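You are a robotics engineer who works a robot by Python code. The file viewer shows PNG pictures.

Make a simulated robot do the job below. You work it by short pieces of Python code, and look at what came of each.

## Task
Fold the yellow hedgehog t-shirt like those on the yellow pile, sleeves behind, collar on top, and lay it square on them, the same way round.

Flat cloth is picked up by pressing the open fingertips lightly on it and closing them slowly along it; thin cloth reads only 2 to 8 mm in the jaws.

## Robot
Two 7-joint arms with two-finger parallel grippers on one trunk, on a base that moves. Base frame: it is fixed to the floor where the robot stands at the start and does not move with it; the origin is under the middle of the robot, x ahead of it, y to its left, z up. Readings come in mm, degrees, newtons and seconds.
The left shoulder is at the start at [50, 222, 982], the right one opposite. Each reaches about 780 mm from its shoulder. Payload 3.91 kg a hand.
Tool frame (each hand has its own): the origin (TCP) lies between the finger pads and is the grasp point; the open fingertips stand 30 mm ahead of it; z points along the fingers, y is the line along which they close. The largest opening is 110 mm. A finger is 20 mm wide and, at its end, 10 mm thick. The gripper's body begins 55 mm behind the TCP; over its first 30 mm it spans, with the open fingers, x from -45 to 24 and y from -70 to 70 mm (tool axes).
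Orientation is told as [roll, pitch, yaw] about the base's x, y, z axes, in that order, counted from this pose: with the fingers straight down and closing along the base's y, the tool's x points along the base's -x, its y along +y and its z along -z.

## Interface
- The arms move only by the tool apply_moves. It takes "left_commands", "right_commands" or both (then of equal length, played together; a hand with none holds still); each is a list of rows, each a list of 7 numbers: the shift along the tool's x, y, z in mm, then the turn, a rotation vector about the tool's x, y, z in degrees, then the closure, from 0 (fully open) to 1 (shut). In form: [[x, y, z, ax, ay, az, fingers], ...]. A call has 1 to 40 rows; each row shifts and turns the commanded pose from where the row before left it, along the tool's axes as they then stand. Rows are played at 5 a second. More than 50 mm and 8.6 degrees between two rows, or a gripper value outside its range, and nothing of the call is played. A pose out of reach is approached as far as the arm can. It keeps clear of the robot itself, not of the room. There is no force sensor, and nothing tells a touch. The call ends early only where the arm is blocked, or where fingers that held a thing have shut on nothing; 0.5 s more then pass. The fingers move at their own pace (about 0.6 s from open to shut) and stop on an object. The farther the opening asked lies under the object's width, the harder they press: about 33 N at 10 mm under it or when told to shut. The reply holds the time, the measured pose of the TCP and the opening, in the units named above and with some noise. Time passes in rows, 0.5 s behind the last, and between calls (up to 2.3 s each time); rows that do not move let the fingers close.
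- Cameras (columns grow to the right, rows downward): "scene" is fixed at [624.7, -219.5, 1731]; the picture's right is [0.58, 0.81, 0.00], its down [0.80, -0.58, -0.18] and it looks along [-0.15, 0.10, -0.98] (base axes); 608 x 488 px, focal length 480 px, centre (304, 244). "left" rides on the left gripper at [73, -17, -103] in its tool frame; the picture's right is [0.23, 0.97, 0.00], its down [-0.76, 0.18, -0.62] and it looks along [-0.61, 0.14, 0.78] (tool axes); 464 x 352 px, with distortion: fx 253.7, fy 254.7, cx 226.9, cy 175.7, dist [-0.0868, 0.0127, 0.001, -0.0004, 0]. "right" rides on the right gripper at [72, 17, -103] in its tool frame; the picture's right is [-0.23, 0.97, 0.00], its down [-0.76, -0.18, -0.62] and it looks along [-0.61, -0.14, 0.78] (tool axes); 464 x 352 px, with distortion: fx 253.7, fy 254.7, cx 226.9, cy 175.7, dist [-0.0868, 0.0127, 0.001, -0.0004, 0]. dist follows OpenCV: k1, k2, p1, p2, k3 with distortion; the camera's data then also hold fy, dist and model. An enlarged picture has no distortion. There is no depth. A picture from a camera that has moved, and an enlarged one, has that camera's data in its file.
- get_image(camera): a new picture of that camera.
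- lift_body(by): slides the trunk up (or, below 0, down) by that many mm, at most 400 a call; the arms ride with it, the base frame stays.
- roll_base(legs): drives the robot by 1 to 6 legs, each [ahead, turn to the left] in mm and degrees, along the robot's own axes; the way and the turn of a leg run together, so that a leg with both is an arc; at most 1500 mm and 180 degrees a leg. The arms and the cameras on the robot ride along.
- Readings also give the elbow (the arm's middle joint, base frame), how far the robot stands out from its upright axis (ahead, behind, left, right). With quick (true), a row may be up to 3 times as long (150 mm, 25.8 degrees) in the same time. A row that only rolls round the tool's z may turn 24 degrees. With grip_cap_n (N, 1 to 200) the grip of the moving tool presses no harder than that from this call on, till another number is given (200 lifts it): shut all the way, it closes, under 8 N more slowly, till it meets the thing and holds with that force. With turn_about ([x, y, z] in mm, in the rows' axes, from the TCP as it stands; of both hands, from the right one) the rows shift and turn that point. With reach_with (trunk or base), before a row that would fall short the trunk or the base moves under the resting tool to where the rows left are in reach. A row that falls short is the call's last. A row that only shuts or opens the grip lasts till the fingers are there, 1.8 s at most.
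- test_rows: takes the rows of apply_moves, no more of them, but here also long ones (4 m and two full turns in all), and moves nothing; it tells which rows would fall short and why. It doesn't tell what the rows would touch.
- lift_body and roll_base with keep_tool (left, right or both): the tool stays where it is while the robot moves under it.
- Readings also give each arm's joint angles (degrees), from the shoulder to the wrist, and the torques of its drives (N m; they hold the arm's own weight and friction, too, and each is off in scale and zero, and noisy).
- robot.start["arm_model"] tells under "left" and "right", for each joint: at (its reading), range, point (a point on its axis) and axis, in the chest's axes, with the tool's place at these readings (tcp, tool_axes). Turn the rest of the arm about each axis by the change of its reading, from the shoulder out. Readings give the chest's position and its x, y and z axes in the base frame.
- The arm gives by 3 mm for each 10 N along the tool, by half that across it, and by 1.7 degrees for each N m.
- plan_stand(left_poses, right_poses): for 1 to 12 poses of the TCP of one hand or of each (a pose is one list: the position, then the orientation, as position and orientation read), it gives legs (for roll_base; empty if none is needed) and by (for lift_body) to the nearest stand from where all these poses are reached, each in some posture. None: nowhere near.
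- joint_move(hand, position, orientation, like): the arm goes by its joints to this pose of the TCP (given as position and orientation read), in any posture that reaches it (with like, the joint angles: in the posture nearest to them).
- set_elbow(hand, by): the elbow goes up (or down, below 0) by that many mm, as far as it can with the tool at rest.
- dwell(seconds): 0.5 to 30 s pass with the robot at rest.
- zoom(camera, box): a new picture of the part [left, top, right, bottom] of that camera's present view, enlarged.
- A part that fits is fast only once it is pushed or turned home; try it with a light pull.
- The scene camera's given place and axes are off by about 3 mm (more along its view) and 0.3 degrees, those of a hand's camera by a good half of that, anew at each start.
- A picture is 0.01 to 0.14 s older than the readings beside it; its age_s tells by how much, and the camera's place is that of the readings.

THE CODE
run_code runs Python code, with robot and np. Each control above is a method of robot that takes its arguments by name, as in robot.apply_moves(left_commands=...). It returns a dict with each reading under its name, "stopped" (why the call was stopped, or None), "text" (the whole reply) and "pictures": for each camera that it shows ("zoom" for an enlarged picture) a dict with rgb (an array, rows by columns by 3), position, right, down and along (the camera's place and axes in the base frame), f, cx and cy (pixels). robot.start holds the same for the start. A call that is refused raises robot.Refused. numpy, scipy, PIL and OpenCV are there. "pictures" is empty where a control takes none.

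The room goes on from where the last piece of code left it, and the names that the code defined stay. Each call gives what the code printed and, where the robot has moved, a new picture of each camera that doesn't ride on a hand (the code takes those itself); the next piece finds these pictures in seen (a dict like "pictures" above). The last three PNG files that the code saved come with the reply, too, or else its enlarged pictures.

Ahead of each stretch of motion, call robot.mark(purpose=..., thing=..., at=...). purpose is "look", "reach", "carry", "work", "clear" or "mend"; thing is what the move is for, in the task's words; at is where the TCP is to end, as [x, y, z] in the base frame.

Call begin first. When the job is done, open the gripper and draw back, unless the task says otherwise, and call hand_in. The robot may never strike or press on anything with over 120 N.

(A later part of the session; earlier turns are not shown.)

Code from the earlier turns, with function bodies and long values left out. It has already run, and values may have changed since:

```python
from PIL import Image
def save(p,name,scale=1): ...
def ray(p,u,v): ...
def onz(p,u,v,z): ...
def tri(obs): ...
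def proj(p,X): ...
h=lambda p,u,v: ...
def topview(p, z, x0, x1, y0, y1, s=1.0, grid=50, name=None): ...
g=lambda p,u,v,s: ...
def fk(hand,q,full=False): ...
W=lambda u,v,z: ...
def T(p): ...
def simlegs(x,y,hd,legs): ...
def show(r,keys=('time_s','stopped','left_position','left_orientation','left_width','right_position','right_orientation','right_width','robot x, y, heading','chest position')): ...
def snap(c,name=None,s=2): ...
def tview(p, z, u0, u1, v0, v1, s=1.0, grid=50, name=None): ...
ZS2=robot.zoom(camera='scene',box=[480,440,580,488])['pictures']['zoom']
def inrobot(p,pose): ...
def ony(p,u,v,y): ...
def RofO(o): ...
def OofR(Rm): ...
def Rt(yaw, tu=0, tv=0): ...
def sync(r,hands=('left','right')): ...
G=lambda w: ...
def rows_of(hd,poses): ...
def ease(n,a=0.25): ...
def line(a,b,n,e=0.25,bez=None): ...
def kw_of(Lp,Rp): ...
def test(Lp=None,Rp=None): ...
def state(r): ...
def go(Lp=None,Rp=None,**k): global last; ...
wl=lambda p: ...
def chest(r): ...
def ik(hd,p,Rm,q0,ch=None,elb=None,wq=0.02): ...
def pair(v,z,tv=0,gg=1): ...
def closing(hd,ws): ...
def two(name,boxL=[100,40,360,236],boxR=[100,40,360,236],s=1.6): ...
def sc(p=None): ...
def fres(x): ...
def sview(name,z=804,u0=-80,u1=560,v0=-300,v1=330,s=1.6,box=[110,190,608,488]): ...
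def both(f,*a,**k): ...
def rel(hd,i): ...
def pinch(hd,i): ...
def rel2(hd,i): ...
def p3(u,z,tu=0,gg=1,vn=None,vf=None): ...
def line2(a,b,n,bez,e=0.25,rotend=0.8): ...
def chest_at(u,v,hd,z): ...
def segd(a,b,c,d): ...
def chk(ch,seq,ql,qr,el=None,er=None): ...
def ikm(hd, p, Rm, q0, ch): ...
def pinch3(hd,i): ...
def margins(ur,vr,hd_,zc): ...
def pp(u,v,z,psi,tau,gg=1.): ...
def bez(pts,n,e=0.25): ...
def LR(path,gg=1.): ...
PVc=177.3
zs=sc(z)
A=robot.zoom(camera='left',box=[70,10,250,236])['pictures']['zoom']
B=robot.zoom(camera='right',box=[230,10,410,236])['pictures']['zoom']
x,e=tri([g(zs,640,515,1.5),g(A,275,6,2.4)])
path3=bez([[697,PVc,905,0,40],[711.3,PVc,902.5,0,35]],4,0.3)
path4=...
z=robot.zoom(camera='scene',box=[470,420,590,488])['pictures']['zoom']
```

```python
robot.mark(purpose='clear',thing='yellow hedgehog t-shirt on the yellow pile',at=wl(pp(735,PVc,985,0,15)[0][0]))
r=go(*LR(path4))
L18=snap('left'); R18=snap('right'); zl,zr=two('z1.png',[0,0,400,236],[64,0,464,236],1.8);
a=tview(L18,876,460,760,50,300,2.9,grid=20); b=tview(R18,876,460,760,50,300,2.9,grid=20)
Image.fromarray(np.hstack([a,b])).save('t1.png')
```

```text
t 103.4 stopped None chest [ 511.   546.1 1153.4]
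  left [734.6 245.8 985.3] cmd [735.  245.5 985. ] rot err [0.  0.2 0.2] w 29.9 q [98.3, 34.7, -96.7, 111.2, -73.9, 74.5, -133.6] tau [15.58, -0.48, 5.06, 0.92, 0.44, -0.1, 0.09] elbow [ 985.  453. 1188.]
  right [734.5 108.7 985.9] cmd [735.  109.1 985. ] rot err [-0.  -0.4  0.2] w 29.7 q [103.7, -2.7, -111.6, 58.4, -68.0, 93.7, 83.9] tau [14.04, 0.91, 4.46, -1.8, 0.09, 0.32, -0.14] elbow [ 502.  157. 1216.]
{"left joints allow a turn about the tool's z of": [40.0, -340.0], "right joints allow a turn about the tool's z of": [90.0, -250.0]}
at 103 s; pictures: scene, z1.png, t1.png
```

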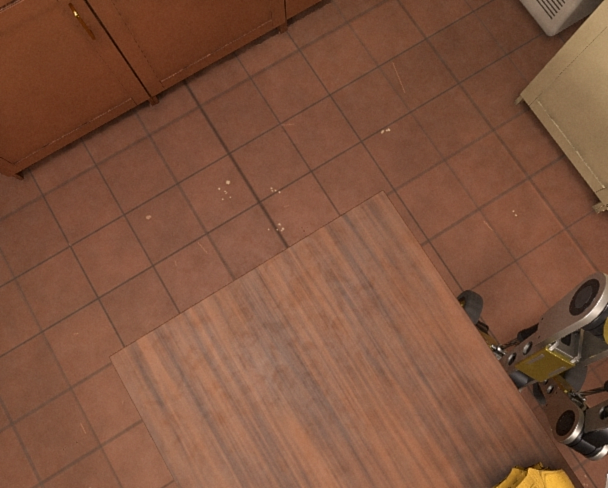

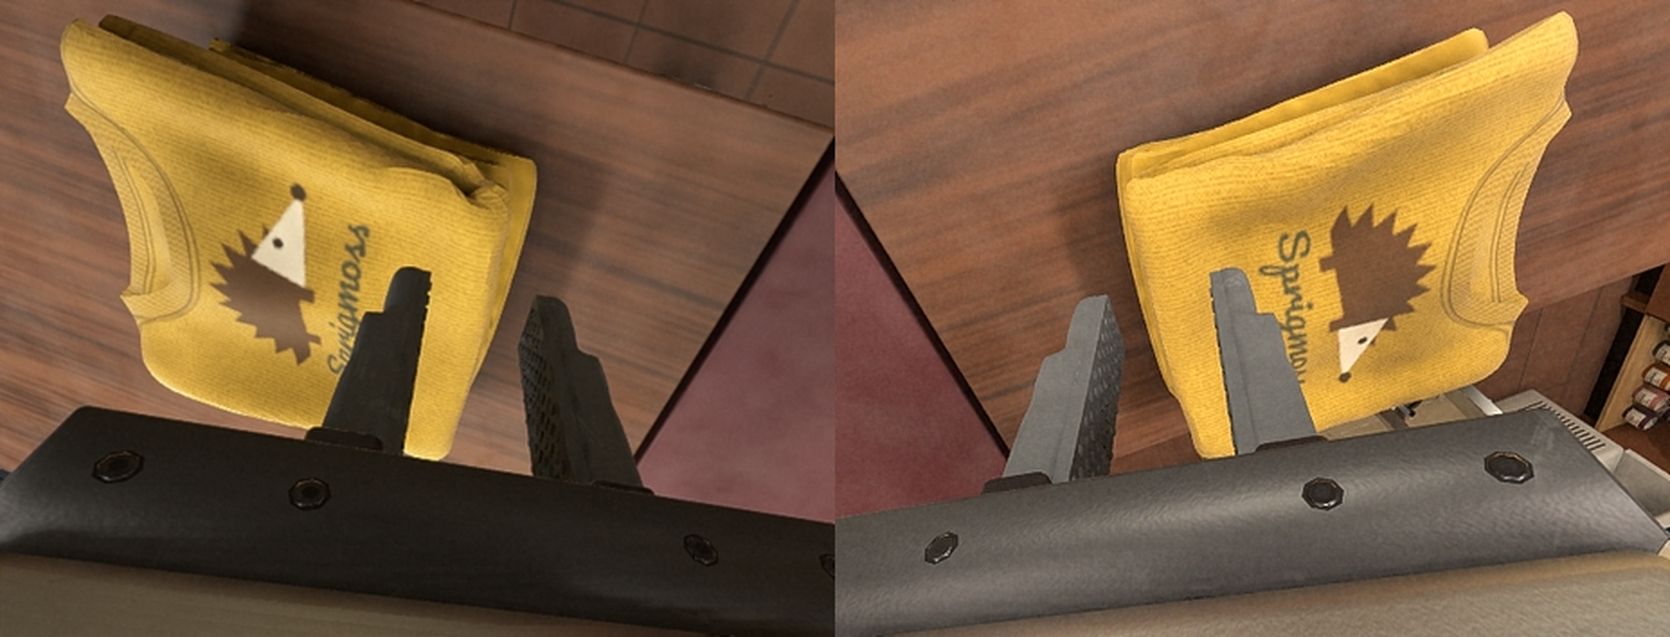

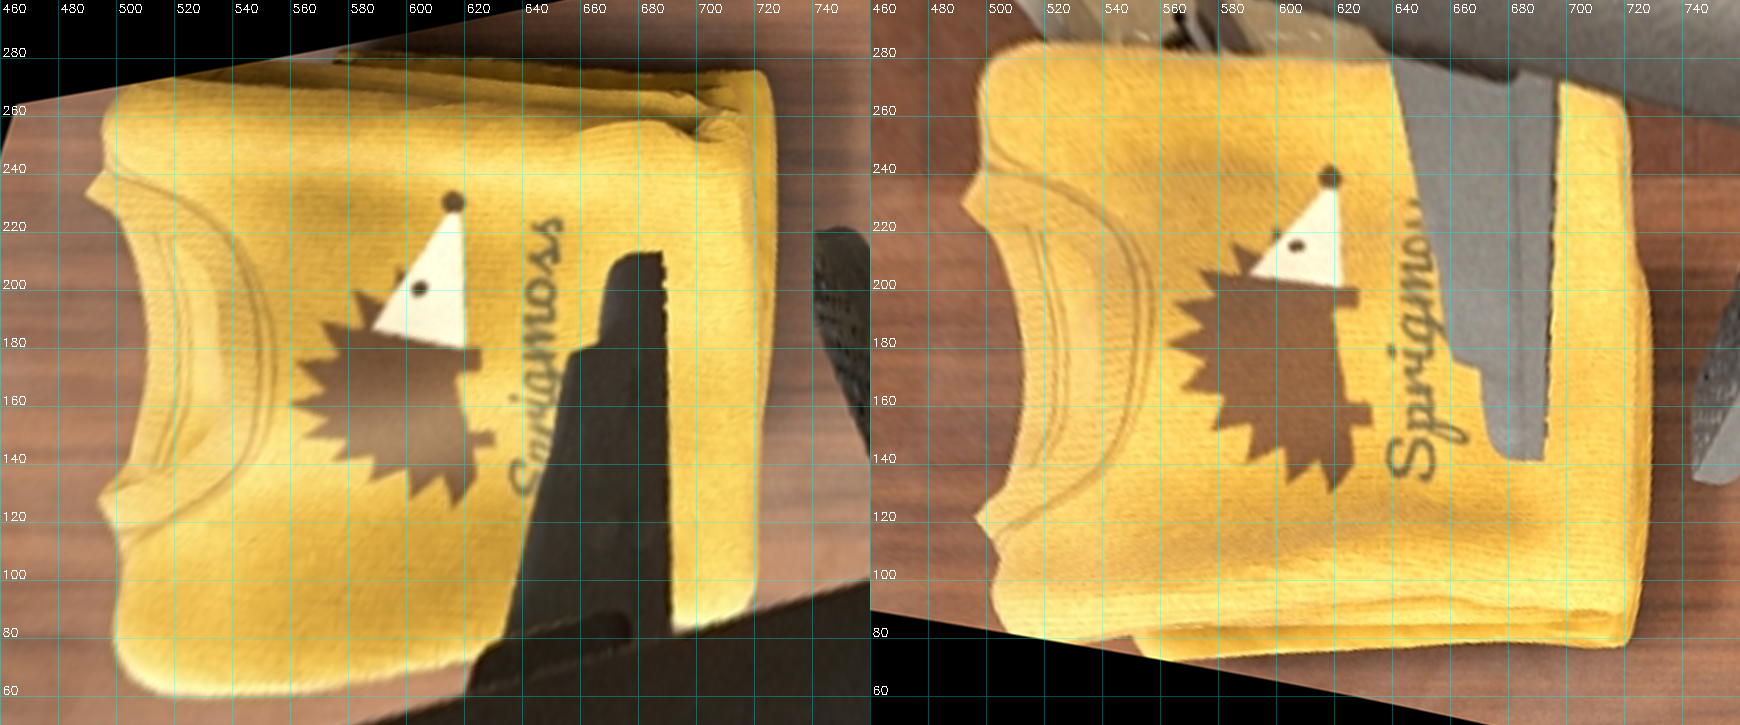

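```python
A=robot.zoom(camera='left',box=[20,0,270,230])['pictures']['zoom']; B=robot.zoom(camera='right',box=[190,0,440,230])['pictures']['zoom']
save(A,'z1.png',2.4); save(B,'z2.png',2.4)
from scipy.ndimage import gaussian_filter
def sweep(A,B,u0,u1,v0,v1,zs,s=1.5,sig=7):
    best=None
    for zz in zs:
        ims=[]
        for p in (A,B):
            im=tview(p,zz,u0,u1,v0,v1,s,grid=0).astype(float).mean(2); im=gaussian_filter(im,0.8)-gaussian_filter(im,4); ims.append(im)
        a,b=ims; c=gaussian_filter(a*b,sig)/np.sqrt(gaussian_filter(a*a,sig)*gaussian_filter(b*b,sig)+1e-3)
        if best is None: best=c; bz=np.full(c.shape,zz,float)
        else: m=c>best; best[m]=c[m]; bz[m]=zz
    return bz,best
bz,bc=sweep(A,B,490,730,80,280,np.arange(858,905,1.))
print('     ',list(range(500,730,20)))
for v in range(270,80,-15):
    print(v,[ (int(bz[int((280-v)*1.5),int((u-490)*1.5)]) if bc[int((280-v)*1.5),int((u-490)*1.5)]>0.5 else '  -') for u in range(500,730,20)])
```

```text
[500, 520, 540, 560, 580, 600, 620, 640, 660, 680, 700, 720]
270 ['  -', 884, 885, 886, '  -', 885, '  -', '  -', 881, '  -', '  -', '  -']
255 ['  -', '  -', '  -', '  -', '  -', '  -', '  -', '  -', '  -', 886, '  -', '  -']
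240 ['  -', '  -', '  -', '  -', '  -', '  -', 882, '  -', '  -', '  -', '  -', '  -']
225 [873, '  -', 881, '  -', '  -', '  -', 882, '  -', '  -', '  -', '  -', '  -']
210 [874, 878, '  -', '  -', '  -', 885, '  -', '  -', 895, '  -', '  -', 858]
195 [876, 878, '  -', '  -', 890, 889, 891, '  -', '  -', '  -', '  -', '  -']
180 ['  -', 884, '  -', '  -', 891, 890, 891, '  -', '  -', '  -', '  -', 904]
165 ['  -', '  -', '  -', '  -', '  -', '  -', 892, '  -', '  -', '  -', '  -', 885]
150 [862, '  -', '  -', 881, '  -', '  -', '  -', '  -', '  -', '  -', '  -', '  -']
135 ['  -', '  -', 879, '  -', '  -', '  -', '  -', '  -', '  -', '  -', '  -', '  -']
120 [875, 879, '  -', '  -', '  -', '  -', '  -', '  -', '  -', '  -', '  -', '  -']
105 [897, '  -', '  -', '  -', '  -', '  -', '  -', '  -', '  -', '  -', '  -', '  -']
90 ['  -', 890, '  -', '  -', '  -', '  -', '  -', '  -', '  -', '  -', '  -', '  -']
at 103 s; pictures: z1.png, z2.png
```

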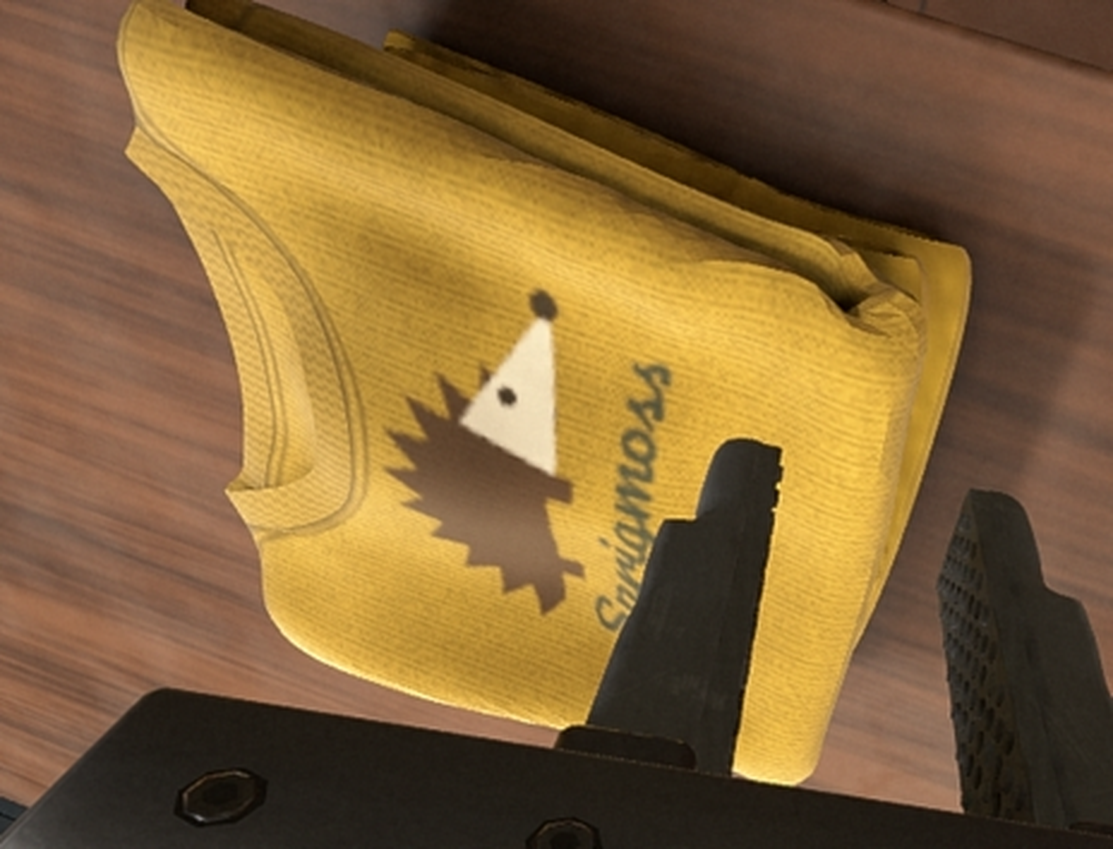

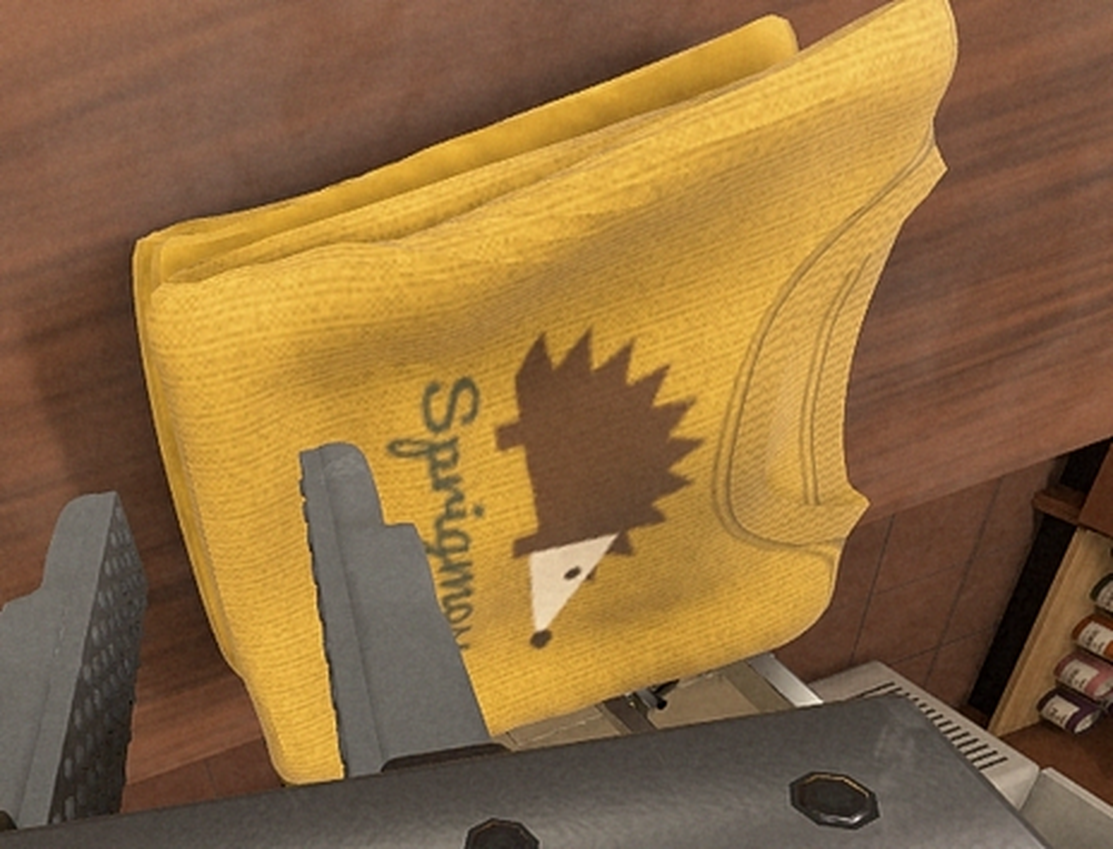

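```python
path5=bez([[735,PVc,985,0,15,G(30)],[715,PVc+10,1110,0,10,0.0]],7,0.35)
robot.mark(purpose='clear',thing='yellow hedgehog t-shirt on the yellow pile',at=wl(pp(715,PVc+10,1110,0,10)[0][0]))
test(*LR(path5))
r=go(*LR(path5))
A2=robot.zoom(camera='left',box=[90,10,300,190])['pictures']['zoom']; B2=robot.zoom(camera='right',box=[160,10,370,200])['pictures']['zoom']
save({'rgb':np.hstack([A2['rgb'],B2['rgb']])},'z1.png',1.9)
a=tview(A2,880,460,760,50,300,2.9,grid=20); b=tview(B2,880,460,760,50,300,2.9,grid=20)
Image.fromarray(np.hstack([a,b])).save('t1.png')
z=robot.zoom(camera='scene',box=[480,440,580,488])['pictures']['zoom']; save({'rgb':np.hstack([ZS2['rgb'],z['rgb']])},'z2.png',1.3)
```

```text
left_commands 7 max step 27.4 1.1
right_commands 7 max step 27.4 1.1
every row is in reach
t 105.1 stopped None chest [ 511.1  546.1 1152.2]
  left [ 714.8  255.8 1110.5] cmd [ 715.   255.5 1110. ] rot err [0.  0.2 0.1] w 109.8 q [113.2, 29.5, -88.4, 107.3, -60.4, 88.2, -128.1] tau [13.67, -0.96, 4.68, -1.56, 0.2, -0.15, -0.02] elbow [ 961.  448. 1259.]
  right [ 714.3  119.  1110.4] cmd [ 715.   119.1 1110. ] rot err [ 0.1 -0.2  0.2] w 109.6 q [117.4, 4.0, -105.5, 64.7, -60.6, 100.3, 84.7] tau [13.15, 1.02, 4.68, -2.4, 0.08, 0.27, -0.15] elbow [ 461.  161. 1285.]
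{"left joints allow a turn about the tool's z of": [50.0, -340.0], "right joints allow a turn about the tool's z of": [100.0, -260.0]}
at 105 s; pictures: scene, z1.png, t1.png, z2.png
```

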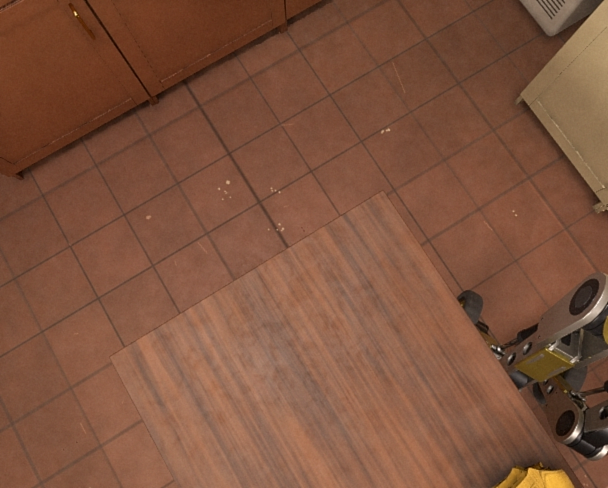

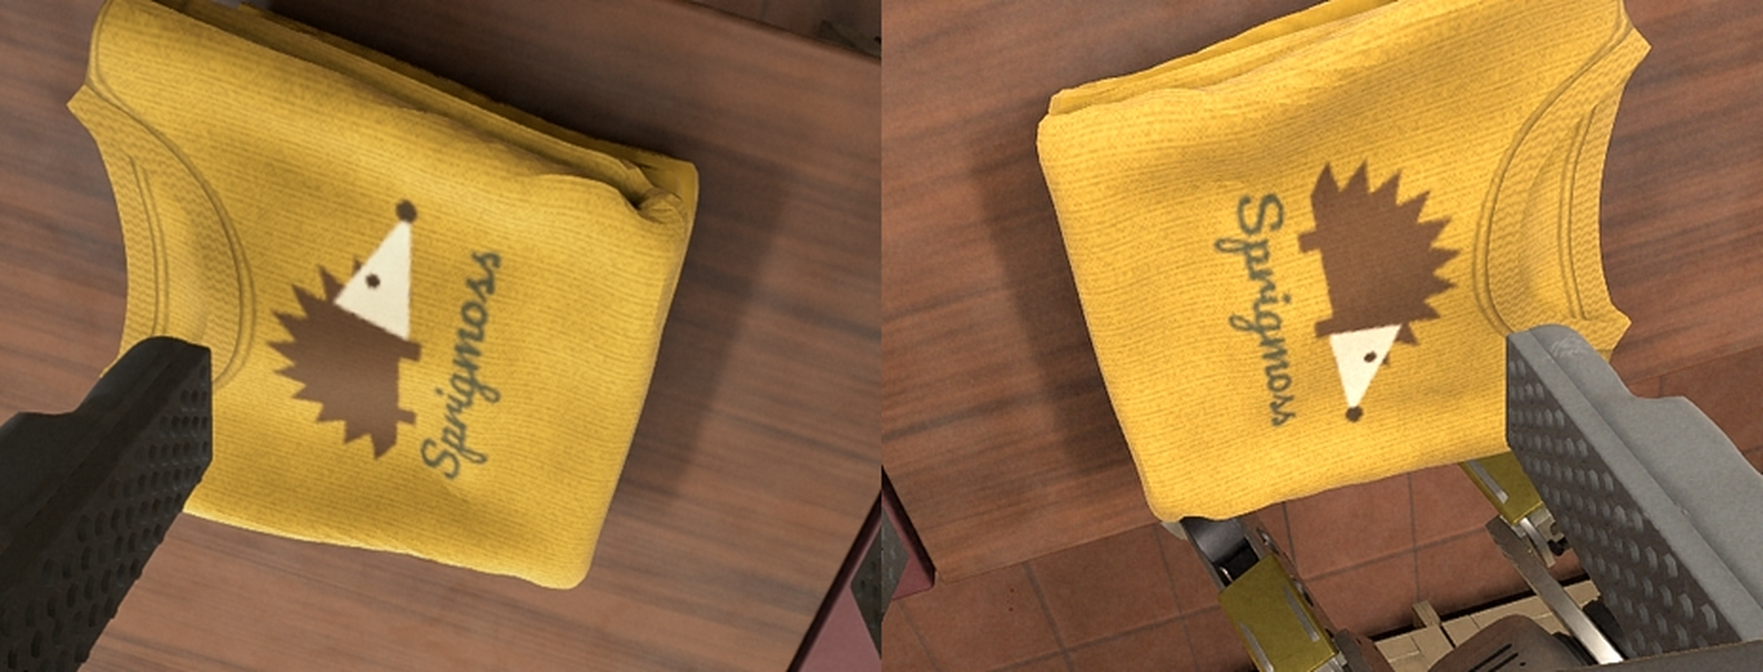

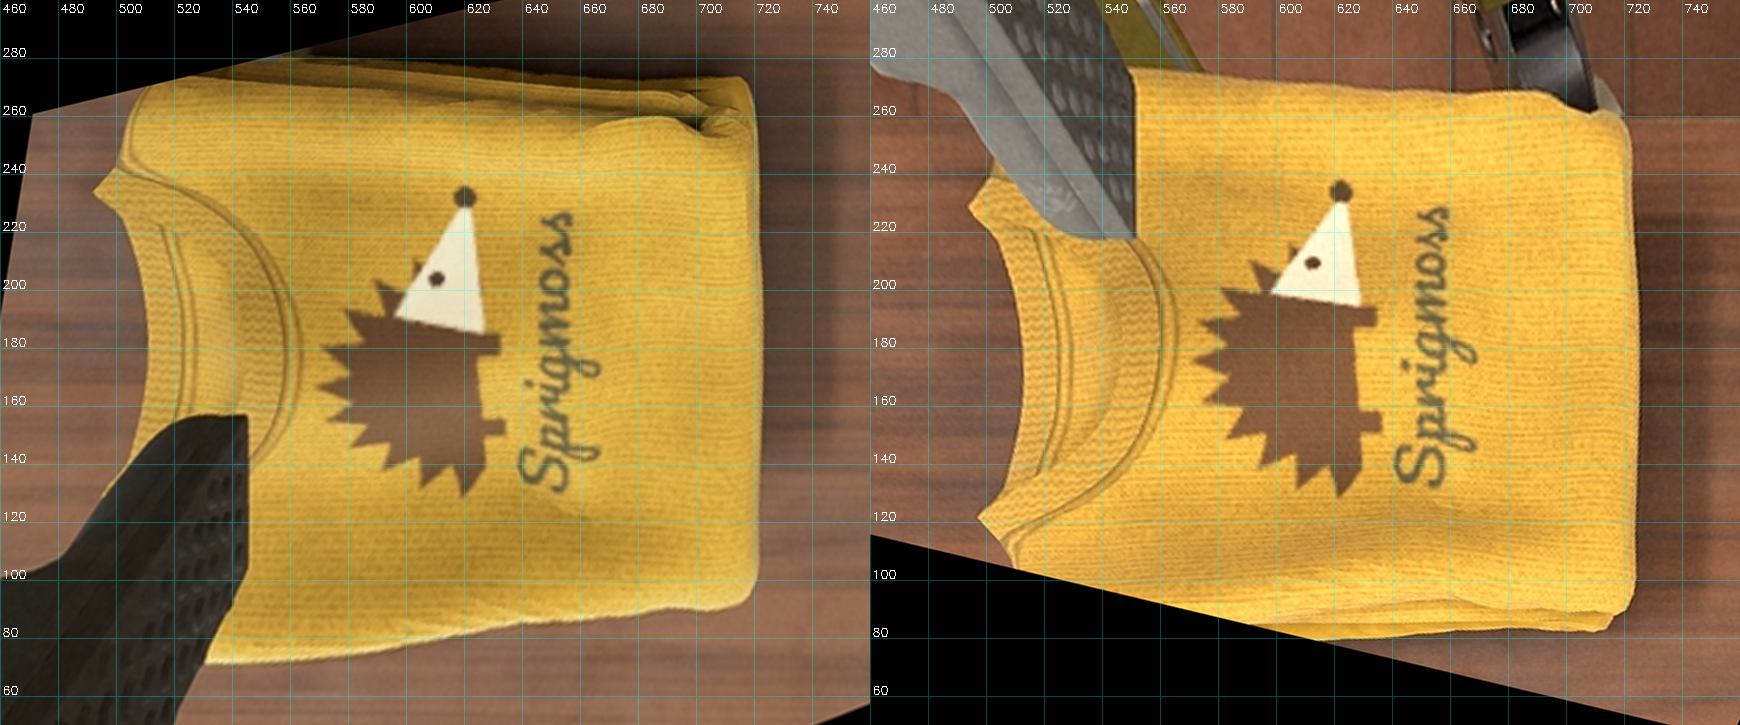

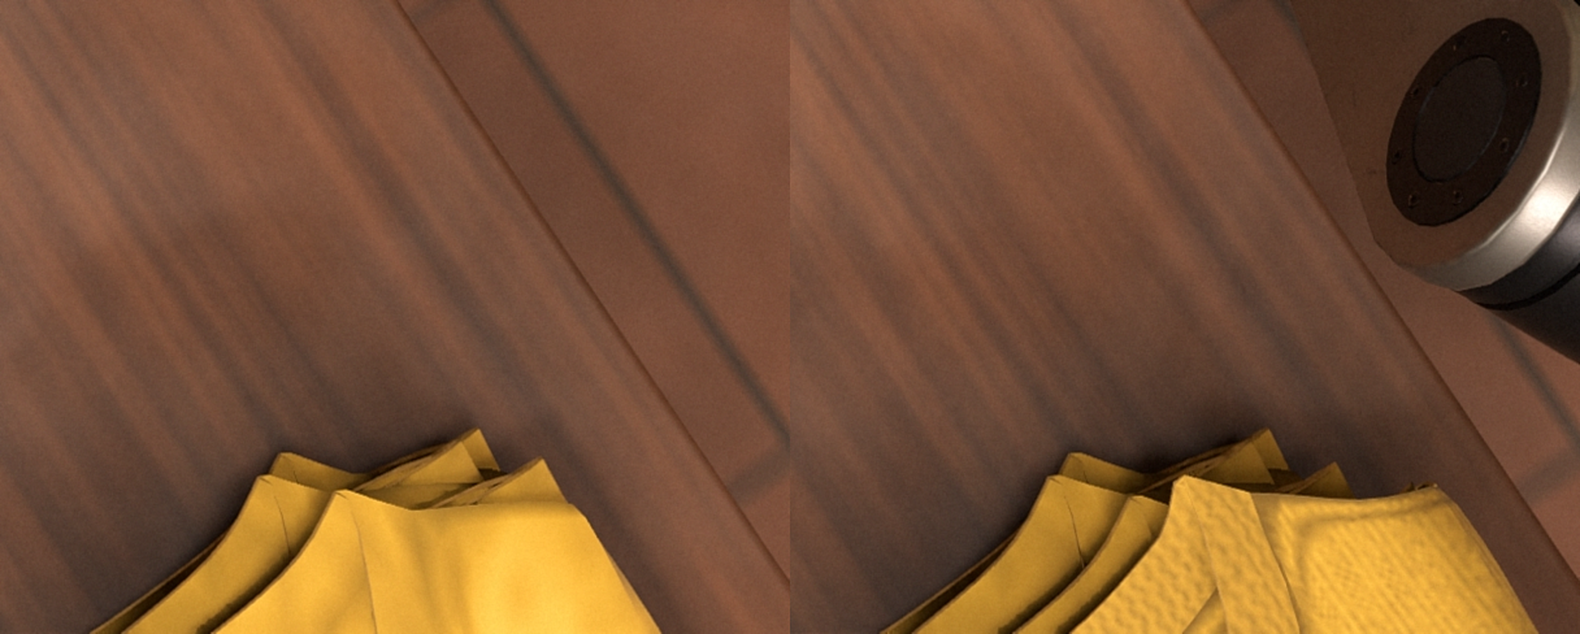

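Request:
hand_in()

```text
Handed in.
```

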